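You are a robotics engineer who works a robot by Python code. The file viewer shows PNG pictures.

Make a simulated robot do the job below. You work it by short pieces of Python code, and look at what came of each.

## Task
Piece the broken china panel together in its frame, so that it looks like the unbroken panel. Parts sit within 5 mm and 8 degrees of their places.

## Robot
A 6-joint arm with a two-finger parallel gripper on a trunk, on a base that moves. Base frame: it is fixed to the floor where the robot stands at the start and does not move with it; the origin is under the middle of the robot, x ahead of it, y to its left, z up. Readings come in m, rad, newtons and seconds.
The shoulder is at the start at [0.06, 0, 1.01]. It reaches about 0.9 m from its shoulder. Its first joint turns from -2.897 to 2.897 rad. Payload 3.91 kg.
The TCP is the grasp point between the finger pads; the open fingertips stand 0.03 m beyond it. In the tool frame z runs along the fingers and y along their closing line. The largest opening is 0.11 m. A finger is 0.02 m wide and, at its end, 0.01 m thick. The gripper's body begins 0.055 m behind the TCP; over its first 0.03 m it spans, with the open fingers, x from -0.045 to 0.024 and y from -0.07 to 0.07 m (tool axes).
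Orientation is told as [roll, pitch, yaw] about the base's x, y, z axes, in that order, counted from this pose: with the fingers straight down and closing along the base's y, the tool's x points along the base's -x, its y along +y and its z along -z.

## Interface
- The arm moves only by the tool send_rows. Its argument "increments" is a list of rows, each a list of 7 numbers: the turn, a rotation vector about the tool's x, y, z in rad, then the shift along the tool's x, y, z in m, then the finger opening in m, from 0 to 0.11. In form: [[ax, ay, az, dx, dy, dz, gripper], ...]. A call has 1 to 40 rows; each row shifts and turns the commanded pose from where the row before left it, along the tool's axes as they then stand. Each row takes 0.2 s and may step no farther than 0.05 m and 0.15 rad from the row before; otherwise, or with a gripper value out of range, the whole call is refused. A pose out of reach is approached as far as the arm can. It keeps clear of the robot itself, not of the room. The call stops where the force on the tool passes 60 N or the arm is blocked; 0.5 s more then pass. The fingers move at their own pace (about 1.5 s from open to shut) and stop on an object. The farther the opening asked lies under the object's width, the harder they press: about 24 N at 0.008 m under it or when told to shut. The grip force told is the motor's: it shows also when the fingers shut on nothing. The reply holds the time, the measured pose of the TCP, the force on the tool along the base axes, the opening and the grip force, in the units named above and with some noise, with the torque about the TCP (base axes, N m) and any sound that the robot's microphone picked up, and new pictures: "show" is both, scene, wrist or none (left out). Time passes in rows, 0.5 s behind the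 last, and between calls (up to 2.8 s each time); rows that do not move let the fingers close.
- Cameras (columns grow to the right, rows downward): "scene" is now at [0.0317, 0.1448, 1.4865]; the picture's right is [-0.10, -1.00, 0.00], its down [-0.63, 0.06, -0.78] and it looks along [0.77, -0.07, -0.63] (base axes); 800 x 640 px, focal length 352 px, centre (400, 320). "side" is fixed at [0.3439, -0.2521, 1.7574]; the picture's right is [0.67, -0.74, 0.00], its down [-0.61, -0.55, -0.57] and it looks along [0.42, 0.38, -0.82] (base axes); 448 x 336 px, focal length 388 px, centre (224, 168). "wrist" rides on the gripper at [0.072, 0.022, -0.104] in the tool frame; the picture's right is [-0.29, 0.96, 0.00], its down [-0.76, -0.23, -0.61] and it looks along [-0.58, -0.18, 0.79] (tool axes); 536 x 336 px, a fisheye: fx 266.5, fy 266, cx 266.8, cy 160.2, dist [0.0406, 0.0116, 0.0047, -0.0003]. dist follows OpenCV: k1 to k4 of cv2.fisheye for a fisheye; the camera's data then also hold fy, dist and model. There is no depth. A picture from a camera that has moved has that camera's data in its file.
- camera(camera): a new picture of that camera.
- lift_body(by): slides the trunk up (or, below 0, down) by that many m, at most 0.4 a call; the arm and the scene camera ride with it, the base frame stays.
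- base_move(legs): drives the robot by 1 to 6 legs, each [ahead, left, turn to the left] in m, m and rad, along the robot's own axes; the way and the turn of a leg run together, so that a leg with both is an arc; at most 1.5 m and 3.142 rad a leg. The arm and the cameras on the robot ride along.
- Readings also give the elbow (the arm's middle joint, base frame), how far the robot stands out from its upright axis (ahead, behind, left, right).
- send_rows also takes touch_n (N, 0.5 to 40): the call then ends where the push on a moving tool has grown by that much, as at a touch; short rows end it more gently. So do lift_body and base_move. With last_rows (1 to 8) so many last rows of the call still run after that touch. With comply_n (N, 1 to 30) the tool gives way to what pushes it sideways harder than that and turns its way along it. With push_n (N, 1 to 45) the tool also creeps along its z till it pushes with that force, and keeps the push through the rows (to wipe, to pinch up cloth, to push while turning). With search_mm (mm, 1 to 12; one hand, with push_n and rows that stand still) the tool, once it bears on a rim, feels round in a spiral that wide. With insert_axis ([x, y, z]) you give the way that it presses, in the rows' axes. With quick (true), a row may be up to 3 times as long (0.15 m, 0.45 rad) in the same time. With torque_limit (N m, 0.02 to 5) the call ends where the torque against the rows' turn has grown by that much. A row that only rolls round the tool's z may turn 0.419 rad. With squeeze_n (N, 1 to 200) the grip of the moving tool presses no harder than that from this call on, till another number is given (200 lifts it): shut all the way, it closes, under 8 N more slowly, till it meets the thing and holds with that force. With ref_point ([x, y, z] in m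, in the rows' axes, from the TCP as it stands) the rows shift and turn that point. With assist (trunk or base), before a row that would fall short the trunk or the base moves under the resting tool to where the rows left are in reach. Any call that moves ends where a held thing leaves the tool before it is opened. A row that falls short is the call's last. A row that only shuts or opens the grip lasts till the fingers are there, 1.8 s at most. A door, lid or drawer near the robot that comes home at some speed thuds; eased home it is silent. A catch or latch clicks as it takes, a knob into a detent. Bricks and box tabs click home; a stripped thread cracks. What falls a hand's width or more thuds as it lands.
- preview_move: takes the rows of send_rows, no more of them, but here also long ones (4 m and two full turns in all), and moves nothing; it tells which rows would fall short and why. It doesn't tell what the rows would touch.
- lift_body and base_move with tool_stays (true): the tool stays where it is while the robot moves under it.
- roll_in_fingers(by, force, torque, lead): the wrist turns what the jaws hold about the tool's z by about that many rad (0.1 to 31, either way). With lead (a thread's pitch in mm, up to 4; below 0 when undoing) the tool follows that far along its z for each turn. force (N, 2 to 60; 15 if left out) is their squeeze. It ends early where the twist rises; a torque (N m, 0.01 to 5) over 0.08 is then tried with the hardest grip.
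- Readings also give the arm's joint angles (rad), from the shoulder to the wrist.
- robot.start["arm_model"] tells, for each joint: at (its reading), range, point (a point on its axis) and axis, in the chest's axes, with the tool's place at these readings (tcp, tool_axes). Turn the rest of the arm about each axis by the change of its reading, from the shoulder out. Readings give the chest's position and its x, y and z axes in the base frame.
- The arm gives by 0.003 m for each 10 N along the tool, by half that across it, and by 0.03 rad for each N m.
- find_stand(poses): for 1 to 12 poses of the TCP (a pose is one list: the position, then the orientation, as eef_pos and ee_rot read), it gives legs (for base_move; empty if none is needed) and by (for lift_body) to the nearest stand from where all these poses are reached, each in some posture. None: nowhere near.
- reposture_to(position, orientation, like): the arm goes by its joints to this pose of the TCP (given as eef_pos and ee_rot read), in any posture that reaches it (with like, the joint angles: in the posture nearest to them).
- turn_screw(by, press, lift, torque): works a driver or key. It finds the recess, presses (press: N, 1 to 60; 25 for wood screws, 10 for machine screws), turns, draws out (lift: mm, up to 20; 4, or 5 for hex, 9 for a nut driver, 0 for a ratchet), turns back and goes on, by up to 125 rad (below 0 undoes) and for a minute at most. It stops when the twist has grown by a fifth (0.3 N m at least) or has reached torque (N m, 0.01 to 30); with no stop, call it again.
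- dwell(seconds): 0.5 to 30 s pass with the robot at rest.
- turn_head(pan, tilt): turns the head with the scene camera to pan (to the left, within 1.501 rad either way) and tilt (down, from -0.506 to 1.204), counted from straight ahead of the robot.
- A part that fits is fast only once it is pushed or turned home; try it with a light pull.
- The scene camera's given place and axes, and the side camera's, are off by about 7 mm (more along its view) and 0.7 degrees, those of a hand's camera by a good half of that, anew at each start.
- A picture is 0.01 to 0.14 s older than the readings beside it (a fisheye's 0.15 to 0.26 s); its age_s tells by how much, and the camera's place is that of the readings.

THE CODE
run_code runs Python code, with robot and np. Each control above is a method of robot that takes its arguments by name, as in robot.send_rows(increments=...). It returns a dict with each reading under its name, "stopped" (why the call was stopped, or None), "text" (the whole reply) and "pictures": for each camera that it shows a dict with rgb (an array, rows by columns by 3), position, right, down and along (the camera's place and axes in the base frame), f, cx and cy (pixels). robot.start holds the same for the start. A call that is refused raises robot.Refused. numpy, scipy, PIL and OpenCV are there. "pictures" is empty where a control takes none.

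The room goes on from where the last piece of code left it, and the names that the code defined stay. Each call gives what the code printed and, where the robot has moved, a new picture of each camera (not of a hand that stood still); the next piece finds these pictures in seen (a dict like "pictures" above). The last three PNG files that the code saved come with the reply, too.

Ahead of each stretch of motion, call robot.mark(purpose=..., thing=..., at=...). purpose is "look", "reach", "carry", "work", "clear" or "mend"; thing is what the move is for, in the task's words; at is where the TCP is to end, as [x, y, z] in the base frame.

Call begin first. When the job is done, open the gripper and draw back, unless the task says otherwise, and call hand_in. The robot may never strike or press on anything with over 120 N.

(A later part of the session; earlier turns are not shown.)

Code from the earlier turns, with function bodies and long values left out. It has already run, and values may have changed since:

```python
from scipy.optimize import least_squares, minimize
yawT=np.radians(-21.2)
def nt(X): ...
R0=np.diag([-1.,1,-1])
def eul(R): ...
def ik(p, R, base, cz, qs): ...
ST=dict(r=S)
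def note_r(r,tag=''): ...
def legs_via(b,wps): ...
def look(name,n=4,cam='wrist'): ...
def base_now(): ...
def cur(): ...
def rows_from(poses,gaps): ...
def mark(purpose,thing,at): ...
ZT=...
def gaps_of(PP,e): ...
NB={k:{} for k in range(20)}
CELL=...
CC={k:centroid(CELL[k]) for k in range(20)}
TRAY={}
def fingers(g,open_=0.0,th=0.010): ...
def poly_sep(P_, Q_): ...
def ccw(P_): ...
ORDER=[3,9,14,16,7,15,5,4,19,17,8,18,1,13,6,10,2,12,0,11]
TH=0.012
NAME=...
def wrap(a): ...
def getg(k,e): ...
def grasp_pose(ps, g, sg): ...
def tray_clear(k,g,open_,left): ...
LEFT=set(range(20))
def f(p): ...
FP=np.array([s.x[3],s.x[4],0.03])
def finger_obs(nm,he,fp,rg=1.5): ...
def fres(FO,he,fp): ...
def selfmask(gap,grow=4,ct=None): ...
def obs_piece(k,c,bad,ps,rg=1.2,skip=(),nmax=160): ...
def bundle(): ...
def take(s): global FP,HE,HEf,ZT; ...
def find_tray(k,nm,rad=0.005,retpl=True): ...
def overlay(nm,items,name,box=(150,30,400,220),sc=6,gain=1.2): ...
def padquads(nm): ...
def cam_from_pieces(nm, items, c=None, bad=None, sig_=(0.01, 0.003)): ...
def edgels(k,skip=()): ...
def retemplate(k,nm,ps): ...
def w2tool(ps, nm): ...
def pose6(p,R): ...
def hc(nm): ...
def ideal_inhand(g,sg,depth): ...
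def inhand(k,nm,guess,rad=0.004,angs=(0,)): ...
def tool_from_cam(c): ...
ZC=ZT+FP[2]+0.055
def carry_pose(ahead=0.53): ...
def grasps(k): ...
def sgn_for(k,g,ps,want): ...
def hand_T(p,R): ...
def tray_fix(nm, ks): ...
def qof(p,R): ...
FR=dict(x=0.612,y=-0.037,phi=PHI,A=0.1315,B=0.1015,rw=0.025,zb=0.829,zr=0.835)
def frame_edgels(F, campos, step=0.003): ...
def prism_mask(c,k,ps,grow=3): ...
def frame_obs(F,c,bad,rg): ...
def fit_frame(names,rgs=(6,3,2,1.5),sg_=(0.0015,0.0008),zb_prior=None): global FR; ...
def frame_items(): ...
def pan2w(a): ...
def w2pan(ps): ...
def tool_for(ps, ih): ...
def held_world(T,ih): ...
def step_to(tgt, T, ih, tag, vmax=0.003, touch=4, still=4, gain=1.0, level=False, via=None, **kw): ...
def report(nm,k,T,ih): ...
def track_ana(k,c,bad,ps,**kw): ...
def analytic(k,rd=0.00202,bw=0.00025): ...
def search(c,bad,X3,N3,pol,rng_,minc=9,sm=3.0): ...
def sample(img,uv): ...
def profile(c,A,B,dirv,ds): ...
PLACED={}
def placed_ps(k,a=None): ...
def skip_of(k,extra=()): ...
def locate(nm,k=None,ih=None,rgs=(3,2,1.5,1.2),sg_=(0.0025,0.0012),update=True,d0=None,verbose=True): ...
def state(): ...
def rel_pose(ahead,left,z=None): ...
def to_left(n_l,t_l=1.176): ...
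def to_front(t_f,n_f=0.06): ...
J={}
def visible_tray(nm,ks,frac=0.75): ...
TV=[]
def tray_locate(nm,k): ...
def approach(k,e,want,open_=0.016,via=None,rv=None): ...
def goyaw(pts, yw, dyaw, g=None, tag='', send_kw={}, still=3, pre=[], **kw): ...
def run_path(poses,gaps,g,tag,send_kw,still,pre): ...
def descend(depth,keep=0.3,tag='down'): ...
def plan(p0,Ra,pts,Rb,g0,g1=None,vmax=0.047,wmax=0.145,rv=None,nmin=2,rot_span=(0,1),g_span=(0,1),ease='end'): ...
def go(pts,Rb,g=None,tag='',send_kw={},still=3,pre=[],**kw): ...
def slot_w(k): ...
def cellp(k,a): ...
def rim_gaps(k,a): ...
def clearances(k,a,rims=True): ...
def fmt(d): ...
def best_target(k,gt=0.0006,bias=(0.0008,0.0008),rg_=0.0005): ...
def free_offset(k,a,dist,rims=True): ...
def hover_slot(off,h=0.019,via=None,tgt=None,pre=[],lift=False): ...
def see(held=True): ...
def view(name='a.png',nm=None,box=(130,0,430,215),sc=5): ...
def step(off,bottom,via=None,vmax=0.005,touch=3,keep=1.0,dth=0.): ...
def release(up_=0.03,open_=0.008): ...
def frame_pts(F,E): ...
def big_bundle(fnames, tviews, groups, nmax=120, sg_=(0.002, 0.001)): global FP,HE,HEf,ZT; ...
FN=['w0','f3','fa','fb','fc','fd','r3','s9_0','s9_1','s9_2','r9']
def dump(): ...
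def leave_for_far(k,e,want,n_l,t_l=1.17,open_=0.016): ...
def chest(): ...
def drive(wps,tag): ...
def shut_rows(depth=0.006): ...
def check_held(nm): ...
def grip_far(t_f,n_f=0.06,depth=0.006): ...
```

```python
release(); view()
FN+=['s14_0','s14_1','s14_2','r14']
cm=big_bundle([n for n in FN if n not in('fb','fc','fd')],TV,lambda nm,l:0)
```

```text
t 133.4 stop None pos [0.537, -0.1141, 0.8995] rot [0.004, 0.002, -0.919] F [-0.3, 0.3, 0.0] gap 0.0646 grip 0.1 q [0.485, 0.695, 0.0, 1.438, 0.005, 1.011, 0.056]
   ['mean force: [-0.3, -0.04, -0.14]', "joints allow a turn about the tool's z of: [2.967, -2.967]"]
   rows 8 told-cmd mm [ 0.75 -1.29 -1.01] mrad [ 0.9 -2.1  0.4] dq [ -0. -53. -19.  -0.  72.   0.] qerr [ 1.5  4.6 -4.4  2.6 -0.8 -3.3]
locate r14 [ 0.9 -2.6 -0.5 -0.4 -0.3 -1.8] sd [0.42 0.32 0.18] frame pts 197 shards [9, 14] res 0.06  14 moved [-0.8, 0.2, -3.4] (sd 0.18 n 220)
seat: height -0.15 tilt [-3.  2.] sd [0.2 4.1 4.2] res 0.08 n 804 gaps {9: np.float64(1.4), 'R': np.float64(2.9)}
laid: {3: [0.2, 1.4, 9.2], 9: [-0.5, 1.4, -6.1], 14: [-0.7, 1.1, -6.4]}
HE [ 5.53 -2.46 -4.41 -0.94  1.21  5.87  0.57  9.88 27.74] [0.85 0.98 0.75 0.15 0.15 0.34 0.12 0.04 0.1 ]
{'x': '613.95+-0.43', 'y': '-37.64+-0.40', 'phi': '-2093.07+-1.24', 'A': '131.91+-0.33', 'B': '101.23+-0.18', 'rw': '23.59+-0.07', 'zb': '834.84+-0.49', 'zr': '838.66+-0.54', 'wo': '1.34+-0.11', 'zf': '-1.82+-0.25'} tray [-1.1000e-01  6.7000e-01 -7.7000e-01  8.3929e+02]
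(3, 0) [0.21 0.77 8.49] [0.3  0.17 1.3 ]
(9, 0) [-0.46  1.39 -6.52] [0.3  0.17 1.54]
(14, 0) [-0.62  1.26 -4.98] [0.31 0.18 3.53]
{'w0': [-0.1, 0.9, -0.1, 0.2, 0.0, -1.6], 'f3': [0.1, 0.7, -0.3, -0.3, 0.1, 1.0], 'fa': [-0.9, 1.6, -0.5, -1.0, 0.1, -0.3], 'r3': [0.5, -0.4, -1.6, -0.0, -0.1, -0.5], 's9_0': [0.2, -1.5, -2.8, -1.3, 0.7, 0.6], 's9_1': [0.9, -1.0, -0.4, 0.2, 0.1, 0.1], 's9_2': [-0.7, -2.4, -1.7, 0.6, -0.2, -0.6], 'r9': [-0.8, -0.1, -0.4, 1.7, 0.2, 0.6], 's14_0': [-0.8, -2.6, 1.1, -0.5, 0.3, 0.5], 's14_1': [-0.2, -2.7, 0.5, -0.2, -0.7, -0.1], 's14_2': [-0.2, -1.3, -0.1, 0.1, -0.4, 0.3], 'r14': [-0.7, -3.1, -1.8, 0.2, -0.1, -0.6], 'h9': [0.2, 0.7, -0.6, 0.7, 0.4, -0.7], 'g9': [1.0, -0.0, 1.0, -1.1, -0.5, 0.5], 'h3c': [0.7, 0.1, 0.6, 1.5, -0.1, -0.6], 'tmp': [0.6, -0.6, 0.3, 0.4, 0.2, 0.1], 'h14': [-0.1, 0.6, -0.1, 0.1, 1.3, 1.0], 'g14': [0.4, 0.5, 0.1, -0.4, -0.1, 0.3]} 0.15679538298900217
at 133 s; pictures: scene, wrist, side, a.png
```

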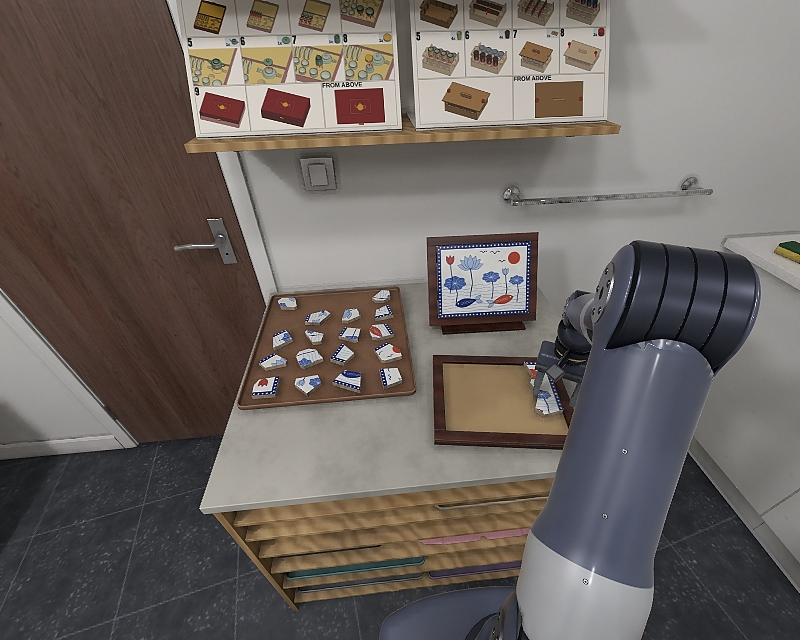

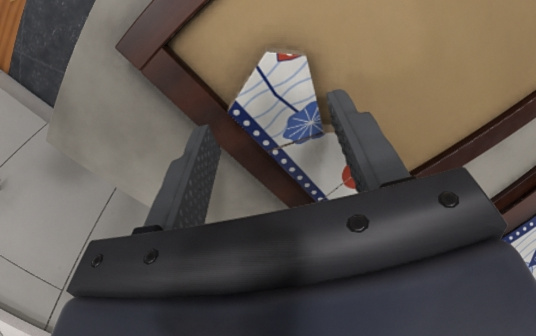

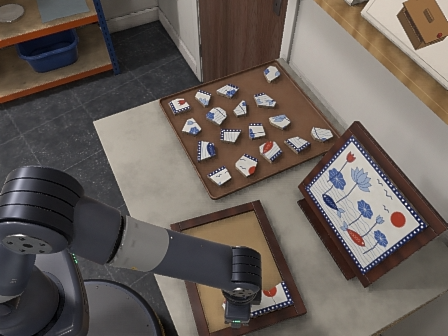

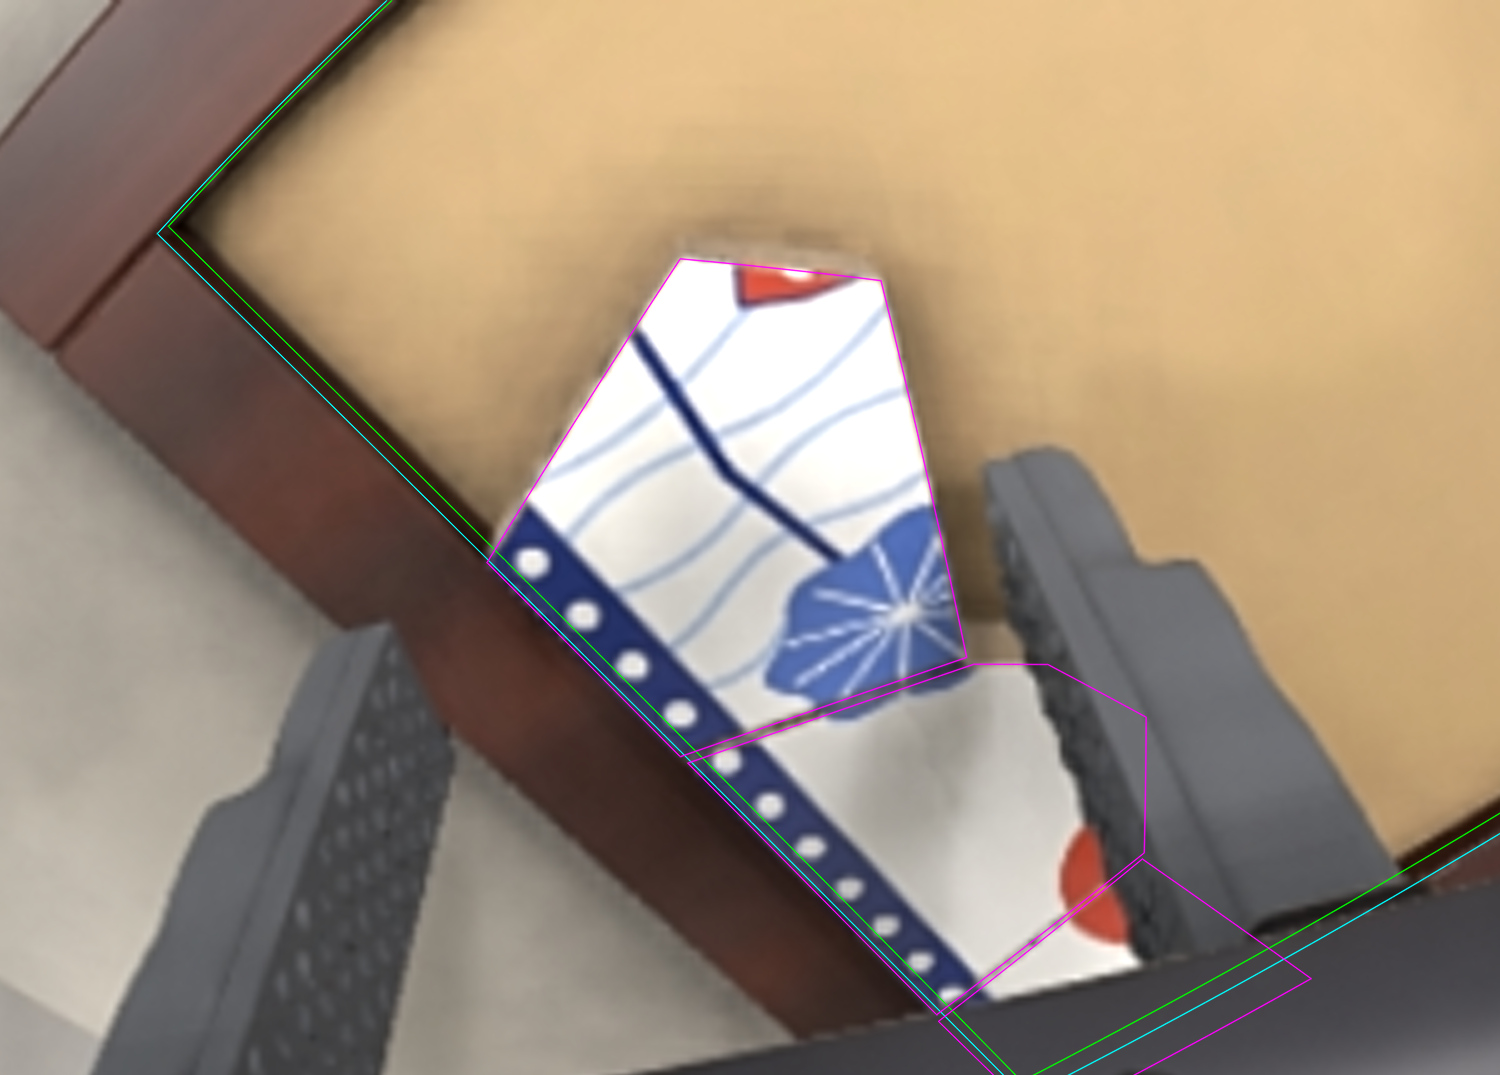

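```python
cm(); dump()
for k_,es in[(16,(4,2,0)),(7,(0,3)),(15,(1,3,0)),(5,(1,4,2))]:
  for e_ in es:
    g_=getg(k_,e_); s_=sgn_for(k_,g_,TRAY[k_],yawT); pxy,yw=grasp_pose(TRAY[k_],g_,s_)
    print(k_,e_,s_,nt(pxy),'yaw-T %.0f'%np.degrees(wrap(yw-yawT)),'place yaw-T %.0f'%np.degrees(wrap(yw+FR['phi']-TRAY[k_][2]-yawT)),tray_clear(k_,g_,0.016,LEFT),
      'over',[l for l in ORDER[:ORDER.index(k_)] if any(poly_sep(ccw(F+CC[k_]),CELL[l])<0.001 for F in fingers(g_,0.004))])
pxy,yw=grasp_pose(TRAY[16],getg(16,4),1)
mark('reach',NAME[16],np.r_[pxy,ZT+FP[2]-0.006])
drive([(0.105,0.56,0)],'front stand')
```

```text
16 4 -1 [0.751 0.435] yaw-T 47 place yaw-T 6 (np.float64(12.3), 15) over [3]
16 2 -1 [0.762 0.431] yaw-T -75 place yaw-T -117 (np.float64(6.5), 17) over [3]
16 0 1 [0.749 0.431] yaw-T 24 place yaw-T -18 (np.float64(25.7), 15) over [3, 9]
7 0 1 [0.839 0.629] yaw-T 30 place yaw-T -66 (np.float64(20.0), 6) over [14]
7 3 -1 [0.836 0.631] yaw-T 65 place yaw-T -31 (np.float64(7.5), 6) over [14]
15 1 -1 [0.67  0.453] yaw-T -70 place yaw-T -176 (np.float64(12.3), 16) over [16]
15 3 -1 [0.667 0.454] yaw-T 87 place yaw-T -18 (np.float64(10.7), 16) over [16]
15 0 1 [0.652 0.433] yaw-T 7 place yaw-T -99 (np.float64(34.8), 10) over []
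5 1 1 [0.675 0.635] yaw-T 45 place yaw-T -117 (np.float64(32.4), 6) over [16, 7]
5 4 1 [0.665 0.639] yaw-T -83 place yaw-T 114 (np.float64(20.5), 6) over [16, 7, 15]
5 2 -1 [0.668 0.648] yaw-T -45 place yaw-T 152 (np.float64(22.4), 0) over [9, 14, 7]
drive [[0.045, 0.25, 0.002]] t 135.3 None [] at [0.105 0.559] 0.3 gap 0.0646 0.1
   told-cmd [-0.5 -1.9 -0.7]
at 135 s; pictures: scene, wrist, side
```

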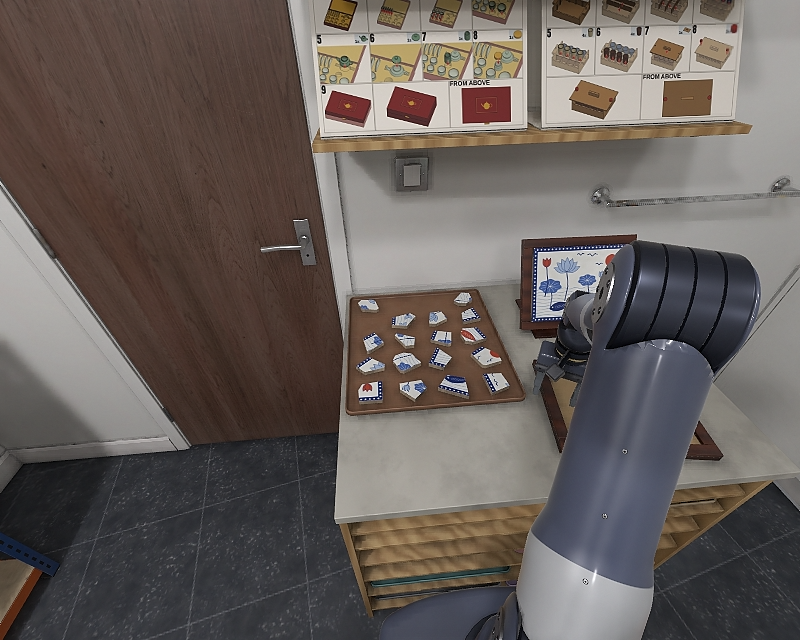

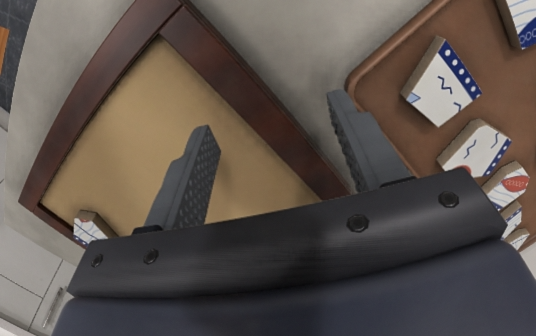

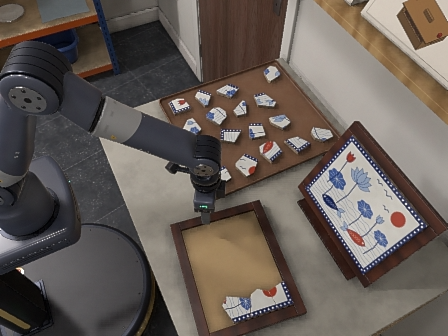

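```python
look('v1',6); locate('v1',update=False); FN.append('v1')
approach(16,4,yawT+0.8)
if not ST['r']['stopped']: descend(0.0055,keep=0.7)
```

```text
locate v1 [-1.3 -1.7 -1.5  0.2 -0.8  0.1] sd [0.62 0.6  0.59] frame pts 211 shards [14] res 0.06  14 moved [-0.0, -1.1, -2.6] (sd 0.22 n 220)
q [ 0.21  1.02  0.    0.91 -0.    1.22 -1.03] ik 0.0000 shelf 0.256 finger room (np.float64(12.3), 15) reach 0.603
t 139.5 stop None pos [0.8574, 0.1325, 0.8792] rot [-0.004, 0.003, 0.457] F [1.2, 0.3, 0.9] gap 0.0748 grip 0.1 q [0.215, 1.019, 0.0, 0.895, -0.005, 1.225, -1.035]
   ['mean force: [-0.02, 0.05, 0.05]', "joints allow a turn about the tool's z of: [4.014, -1.92]"]
   rows 21 told-cmd mm [ 0.36 -2.61 -0.75] mrad [-4.2  3.6  1.3] dq [ -269.   325.  -544.    -5.   216. -1095.] qerr [ 1.4  6.3 -9.9 -5.9  4.3 -0.7]
tray h16 [10, 16] cc 0.94 [-1.6 -2.7 -0.2  1.3 -0.5 -0.3] res 0.07
shard vs map [ 0.04 -0.02 -0.08 -1.24 -0.42 -1.12] res 0.09
step [  0.43   0.9  -17.1 ] -0.7
t 141.5 stop None pos [0.8577, 0.1342, 0.8622] rot [-0.004, 0.003, 0.457] F [0.0, -0.1, -0.6] gap 0.0748 grip 0.1 q [0.213, 1.038, 0.0, 0.911, -0.005, 1.19, -1.033]
   ['mean force: [-0.09, -0.02, -0.08]', "joints allow a turn about the tool's z of: [4.014, -1.92]"]
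   rows 9 told-cmd mm [ 0.25 -1.39 -1.01] mrad [-4.8  1.6  1.6] dq [ -2.  23.  11.  -0. -34.   2.] qerr [ 0.1  3.4 -3.4 -5.2 -1.3  0.3]
tray g16 [10, 16] cc 0.98 [ 0.8 -2.3 -0.1  0.7 -0.1 -1.3] res 0.07
in hand 16 cc 0.99 rms 0.07 n 346 depth 5.04 vs guess [ 0.54  0.14 -0.46 -1.57] tilt [ 3.8 -5.9] sd [0.08 0.04 0.15 1.23 2.67 2.88]
at 142 s; pictures: scene, wrist, side
```

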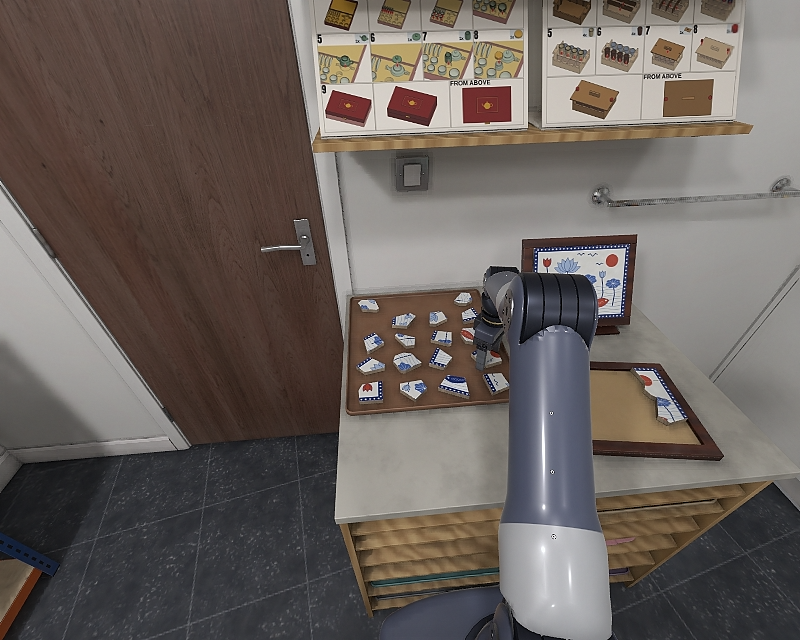

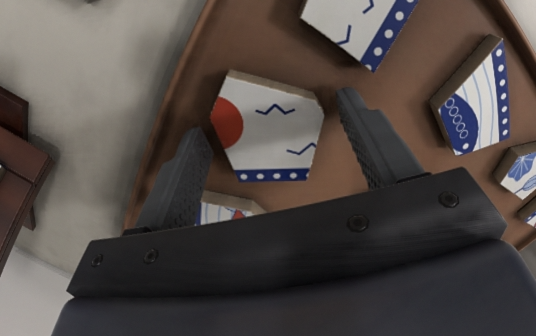

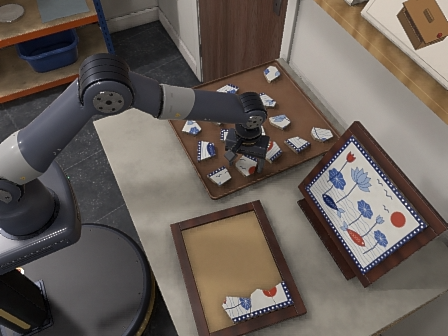

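```python
def grip_near(depth=0.006,check=True):
    k=J['k']; mark('carry',NAME[k],tool_for(slot_w(k),J['ih'])[0]); pre=shut_rows(depth); p0,Ra=ST['cmd']
    r=go(p0+[0,0,0.02],Ra,pre=pre,tag='lift%d'%k,still=1,ease='start',vmax=0.01)
    if r['stopped'] or not check_held('l%d'%k): print('NOT HELD WELL'); return False
    return True
def hover_slot(off,h=0.019,tgt=None,pre=[],lift=0.):
    k=J['k']; J['tgt']=best_target(k) if tgt is None else tgt; a=J['tgt']+np.r_[off,0]
    print('target',np.round((J['tgt']-np.r_[CC[k],0])*1000,1),fmt(clearances(k,J['tgt'])),'hover',fmt(clearances(k,a)))
    p,R=tool_for(pan2w(np.r_[a,TH+h]),J['ih']); b,cz=base_now(); qn=np.array(ST['r']['joint angles']); q,er,pts=ik(p,R,b,cz,np.r_[qn[:6],0]); assert er<1e-3,(q,er)
    yw=eul(R)[2]; dy=-(q[6]-qn[6])-(q[0]-qn[0]); dy+=wrap(yw-eul(ST['cmd'][1])[2]-dy); p0=ST['cmd'][0]
    mark('carry',NAME[k],p-[0,0,h-0.005]); zt=ZC+(0.012 if lift else 0)
    pts=([np.r_[p0[:2],zt]]*int(lift))+[np.r_[p[:2],zt]]*(2 if lift==2 else 1)+[p]
    r=goyaw(pts,yw,dy,tag='slot%d'%k,rot_span=(0.08 if lift==2 else 0,0.85),still=4,pre=pre,ease='both' if lift==2 else 'end')
    if r['stopped']: return r
    J['n']=0; see(); return r
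def best_target(k,gt=0.0006,bias=(0.0005,0.0008),rg_=0.0010):
    def f(a):
        P_=cellp(k,a); r=[(a[0]-CC[k][0]-bias[0])/0.002,(a[1]-CC[k][1]-bias[1])/0.002,a[2]/0.006]
        for i,l in NB[k].items():
            if l not in PLACED: continue
            j=[j for j,m in NB[l].items() if m==k][0]; gg,L=gaps_of({k:P_,l:cellp(l,PLACED[l])},(k,i,l,j))
            r+=list((gg-gt)/0.0005*min(1,L/0.03))+list(np.minimum(gg-0.0002,0)/0.0001)
        for s_,v in rim_gaps(k,a).items():
            if s_ in'TR': r.append((v-rg_)/0.0006)
            r.append(min(v-0.0008,0)/0.0002)
        return np.array(r)
    return least_squares(f,np.r_[CC[k],0],x_scale=[.001,.001,.02]).x
if grip_near():
    tg=best_target(16); off=free_offset(16,tg,0.005); print(off)
    hover_slot(off,tgt=tg,lift=1); view(); state()
```

```text
trim [ 0.5  0.1 -1. ]
t 143.8 stop None pos [0.8574, 0.1328, 0.8824] rot [-0.004, 0.005, 0.455] F [0.2, 0.7, -0.9] gap 0.0577 grip 24.0 q [0.213, 1.012, 0.0, 0.897, -0.005, 1.23, -1.033]
   ["joints allow a turn about the tool's z of: [4.014, -1.92]"]
   rows 9 told-cmd mm [ 0.29 -1.66  0.42] mrad [-5.4  4.6 -0.7] dq [ -0. -27. -12.   0.  39.  -0.] qerr [-0.3  3.3 -7.7 -7.5  5.4  3.6]
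in hand 16 cc 0.95 rms 0.09 n 329 depth 6.90 vs guess [ 0.82 -0.12  1.    2.06] tilt [ 5.6 -5.5] sd [0.09 0.05 0.17 1.35 2.9  3.22]
[-0.00433013 -0.0025    ]
target [0.3 1.  0. ] {3: np.float64(0.7), 9: np.float64(0.2), 'T': np.float64(0.7)} hover {3: np.float64(5.6), 9: np.float64(2.9), 'T': np.float64(3.2)}
t 147.7 stop None pos [0.6412, -0.1113, 0.888] rot [0.0, -0.001, -0.272] F [0.5, -0.2, -1.4] gap 0.0577 grip 23.8 q [0.744, 1.134, 0.0, 0.641, 0.002, 1.365, -0.838]
   ['mean force: [0.0, 0.13, -1.05]', "joints allow a turn about the tool's z of: [3.84, -2.094]"]
   rows 16 told-cmd mm [-0.15 -1.62  0.74] mrad [ 0.1 -2.   2.5] dq [ 532.  116. -246.    0.  130.  197.] qerr [ 1.9  3.5 -9.3  1.9  4.9 -4.8]
in hand 16 cc 0.92 rms 0.10 n 329 depth 6.92 vs guess [-0.03 -0.02  0.02  0.07] tilt [ 5.3 -5.5] sd [0.1  0.05 0.18 1.36 2.91 3.29]
locate s16_0 [ 1.   0.8 -1.  -0.6 -0.   0.1] sd [0.21 0.23 0.12] frame pts 204 shards [3, 9, 14] res 0.07  14 moved [0.0, -0.3, 5.1] (sd 0.14 n 148)
held-target [-2.37 -1.92  3.92] bottom 19.6 tips 24.7 gaps {3: np.float64(3.5), 9: np.float64(1.3), 'T': np.float64(2.6)} true-told [-0.3 -0.4 -0.1] lean [ 4. -8.]
laid: {3: [0.1, 0.9, 7.4], 9: [-0.5, 1.3, -5.3], 14: [-0.6, 1.0, 0.1]}
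at 148 s; pictures: scene, wrist, side, a.png
```

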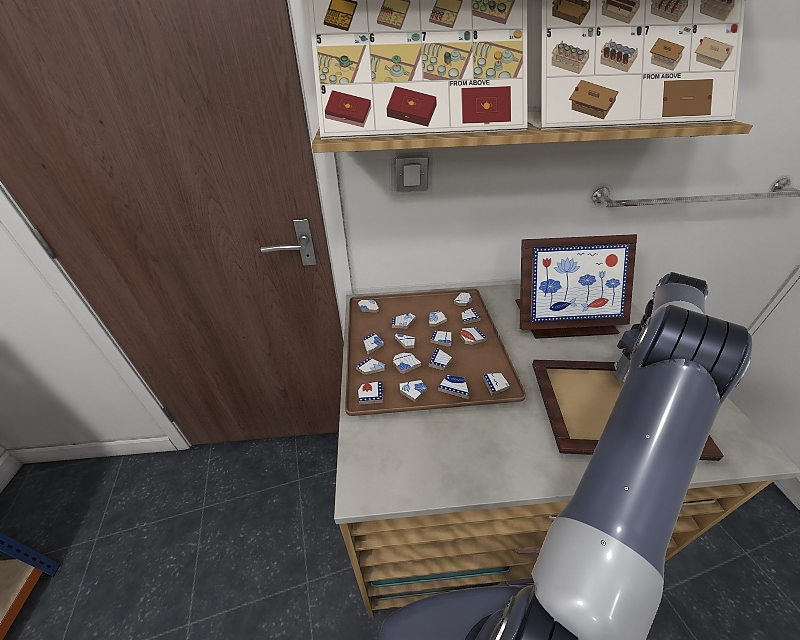

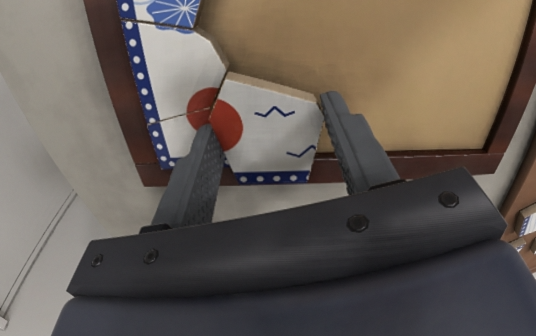

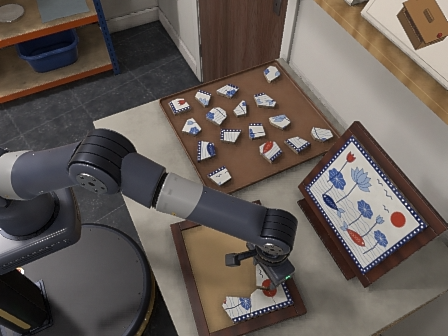

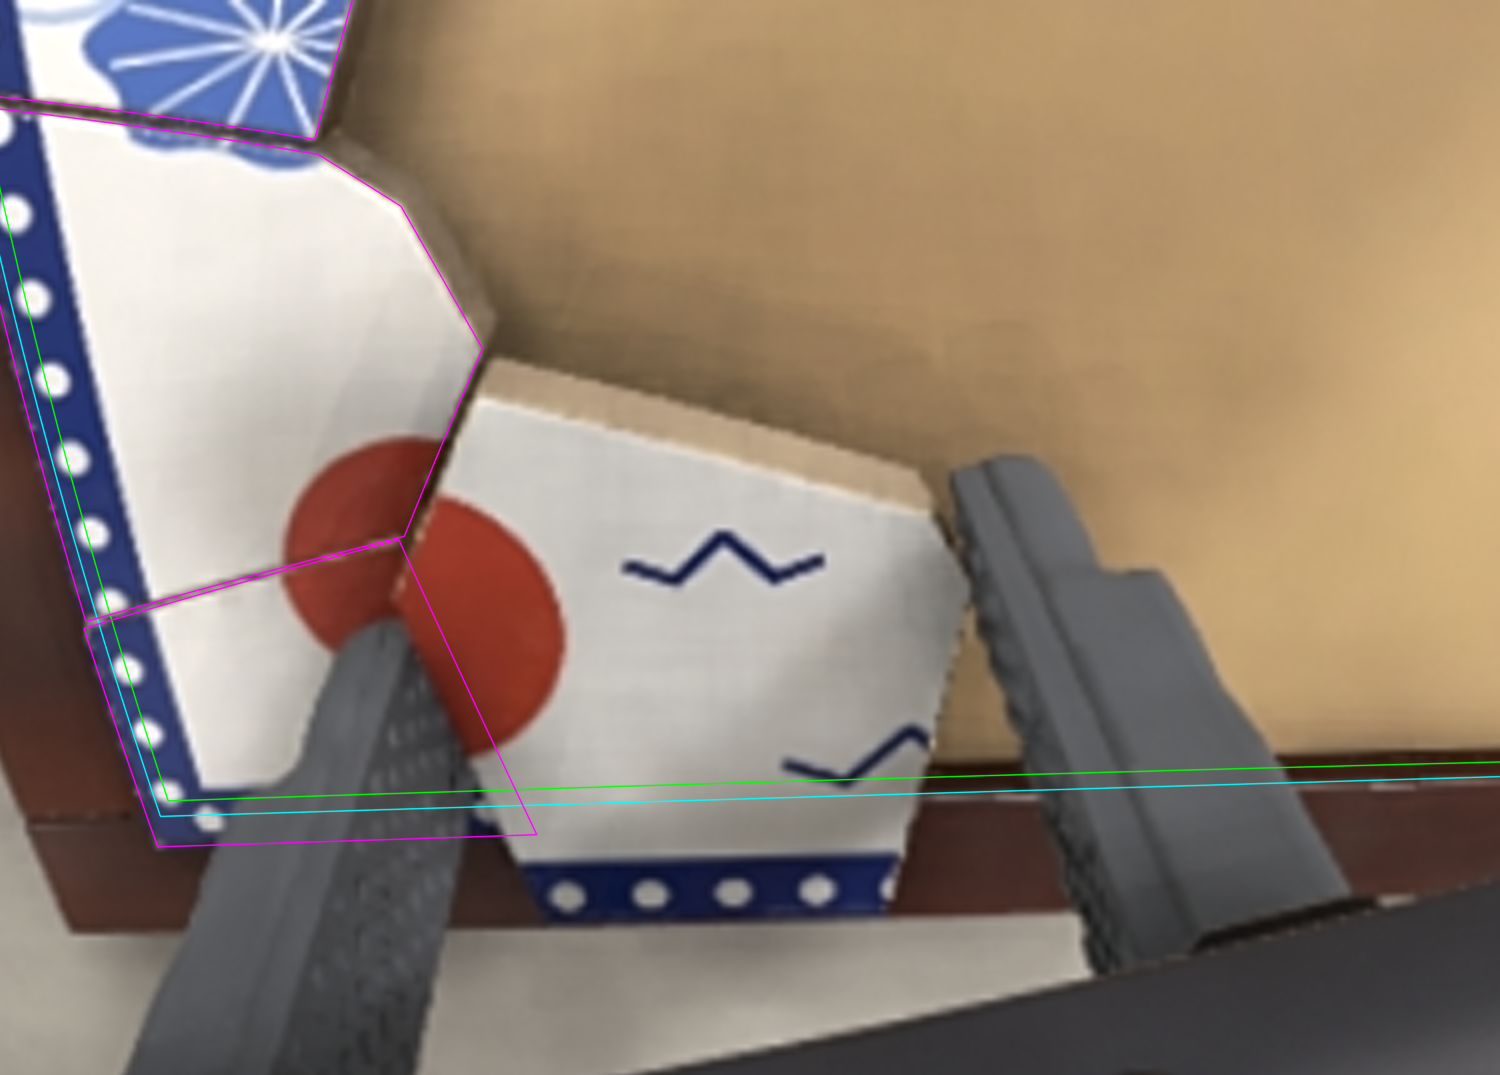

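```python
import inspect
r=step(np.array([-0.0025,-0.0012]),0.0085,keep=0.7); print(r['stopped'], r['force'] if 'force' in r else '')
view()
```

```text
step mm [  0.67  -0.71 -10.91] mrad -3.9
t 149.3 stop None pos [0.6415, -0.1113, 0.8772] rot [0.003, -0.003, -0.279] F [0.0, -0.4, -1.2] gap 0.0577 grip 24.2 q [0.744, 1.15, 0.0, 0.644, 0.002, 1.347, -0.829]
   ['mean force: [0.26, -0.03, -0.5]', "joints allow a turn about the tool's z of: [3.84, -2.094]"]
   rows 7 told-cmd mm [ 0.21 -0.1   0.8 ] mrad [ 1.2 -1.9  0. ] dq [ -0.  16.   3.  -0. -18.   4.] qerr [ 0.5 -0.1 -2.2  2.3  2.6 -1.1]
in hand 16 cc 0.92 rms 0.10 n 329 depth 7.01 vs guess [-0.06 -0.    0.09  0.38] tilt [ 5.5 -4.5] sd [0.1  0.05 0.18 1.34 2.88 3.32]
locate s16_1 [ 2.  -0.7  0.3 -0.8  0.2 -0.1] sd [0.18 0.22 0.1 ] frame pts 192 shards [3, 9, 14] res 0.08 
held-target [-3.16 -1.58 -4.11] bottom 9.0 tips 14.0 gaps {3: np.float64(4.0), 9: np.float64(2.3), 'T': np.float64(2.2)} true-told [-0.6 -0.7  0. ] lean [ 6. -6.]
None
at 149 s; pictures: scene, wrist, side, a.png
```

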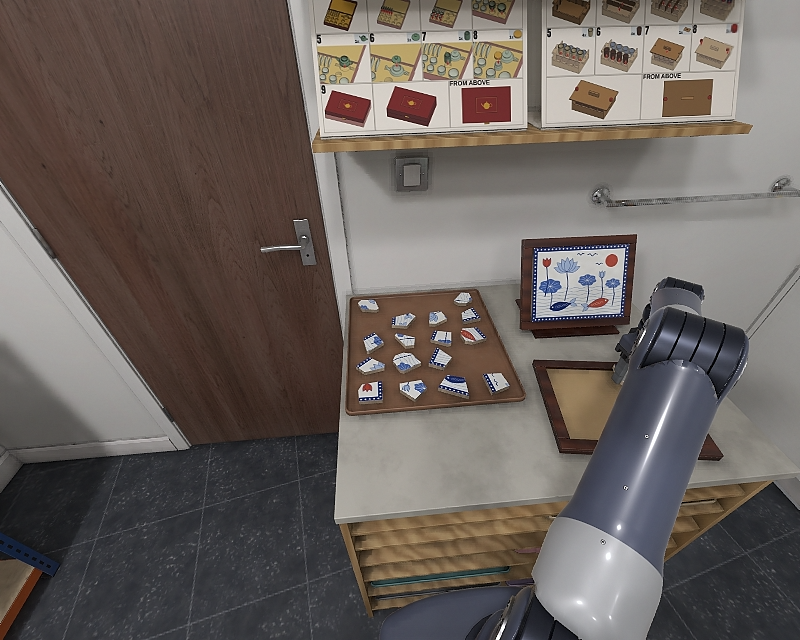

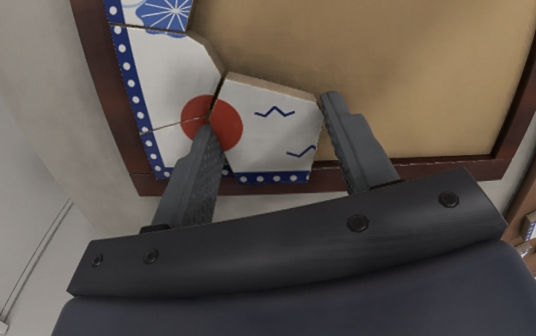

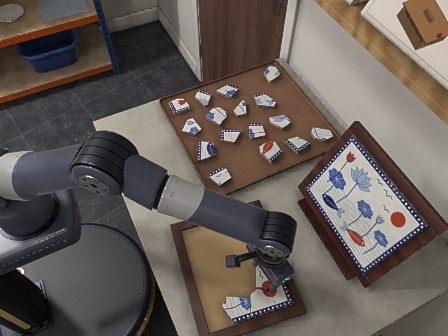

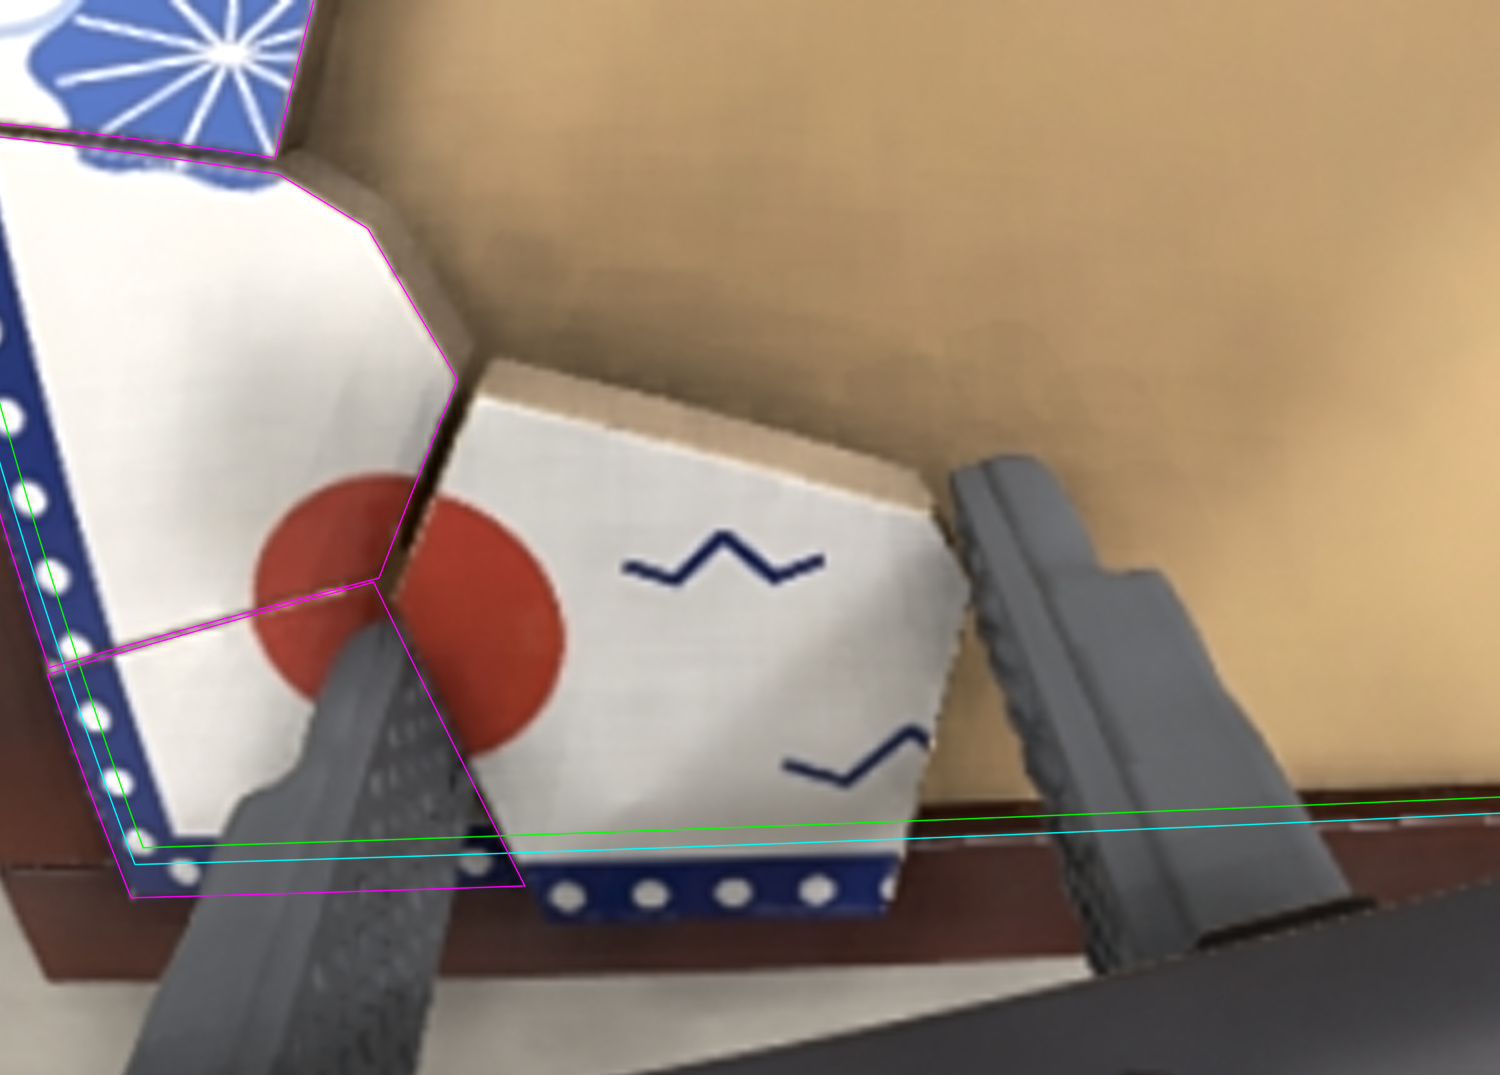

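```python
print(fmt(clearances(16,J['tgt'])))
r=step(np.array([-0.0001,-0.0003]),0.0078,vmax=0.002); print(r['stopped'])
```

```text
{3: np.float64(0.7), 9: np.float64(0.1), 'T': np.float64(0.7)}
step mm [-0.44 -3.31 -1.22] mrad 4.1
t 150.5 stop stopped in row 4: the force on the tool changed by as much as was asked; the commanded pose now lies on the row's line, as far along as the tool got pos [0.6408, -0.1163, 0.8761] rot [0.003, -0.001, -0.279] F [1.0, 0.0, 0.3] gap 0.0576 grip 23.7 q [0.747, 1.159, 0.0, 0.628, 0.002, 1.354, -0.833]
   ["joints allow a turn about the tool's z of: [3.84, -2.094]", "stopped in row 4: the force on the tool changed by as much as was asked; the commanded pose now lies on the row's line, as far along as the tool got"]
   rows 7 told-cmd mm [-0.16 -1.62  0.37] mrad [-0.2 -3.3 -5.4] dq [  3.  11. -19.   0.   7.  -7.] qerr [ 2.3  3.3 -7.8  3.   2.8  2.5]
in hand 16 cc 0.92 rms 0.12 n 329 depth 6.71 vs guess [ 0.2  -0.03 -0.3  -1.05] tilt [ 2.9 -6.6] sd [0.1  0.05 0.19 1.37 2.98 3.33]
locate s16_2 [ 4.7 -0.2 -0.9  0.4  0.3 -1.4] sd [0.19 0.25 0.11] frame pts 185 shards [3, 9, 14] res 0.08  3 moved [1.7, 0.1, -2.9] (sd 0.12 n 74) 9 moved [0.5, -0.2, 0.9] (sd 0.11 n 196)
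held-target [ 0.16 -0.66 -5.23] bottom 8.0 tips 13.3 gaps {3: np.float64(2.3), 9: np.float64(0.3), 'T': np.float64(1.3)} true-told [-0.8  0.9  1. ] lean [ 3. -6.]
stopped in row 4: the force on the tool changed by as much as was asked; the commanded pose now lies on the row's line, as far along as the tool got
at 151 s; pictures: scene, wrist, side
```

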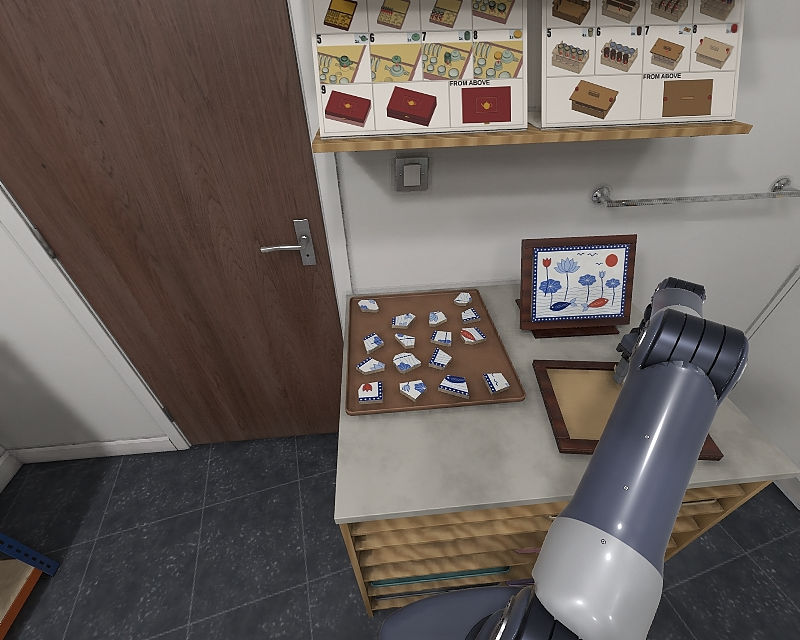

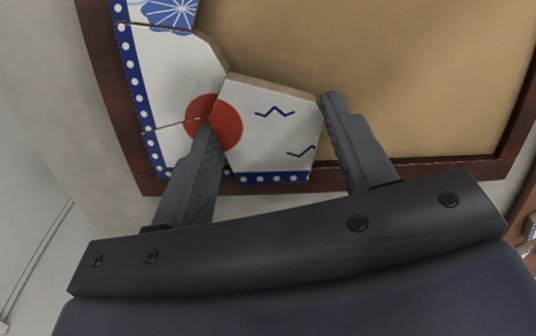

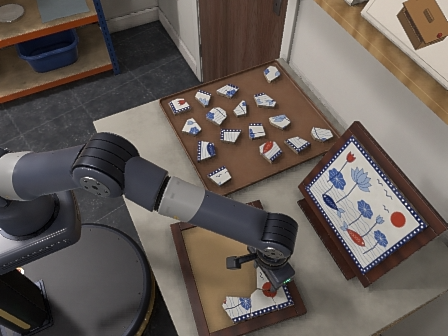

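```python
r=release(); view()
```

```text
t 152.5 stop None pos [0.642, -0.1155, 0.9081] rot [0.003, -0.001, -0.279] F [-0.1, -0.5, 0.7] gap 0.0664 grip 0.1 q [0.745, 1.126, 0.0, 0.6, 0.002, 1.415, -0.831]
   ['mean force: [0.05, -0.24, -0.02]', "joints allow a turn about the tool's z of: [3.84, -2.094]"]
   rows 8 told-cmd mm [-0.02  1.42  1.72] mrad [2.1 3.1 0.1] dq [ -0. -32. -29.  -0.  61.   0.] qerr [-1.5 -4.   2.6 -1.8  4.6  1.8]
locate r16 [ 0.3  0.2 -0.8  0.4 -0.2 -0.1] sd [0.23 0.23 0.11] frame pts 260 shards [3, 9, 14, 16] res 0.06 
seat: height 0.13 tilt [1. 1.] sd [0.3 4.4 5.7] res 0.09 n 315 gaps {3: np.float64(2.9), 9: np.float64(0.4), 'T': np.float64(1.6)}
laid: {3: [2.0, 1.0, -0.2], 9: [0.1, 1.1, -5.4], 14: [-0.6, 1.0, 1.3], 16: [0.4, 0.2, -0.4]}
at 153 s; pictures: scene, wrist, side, a.png
```

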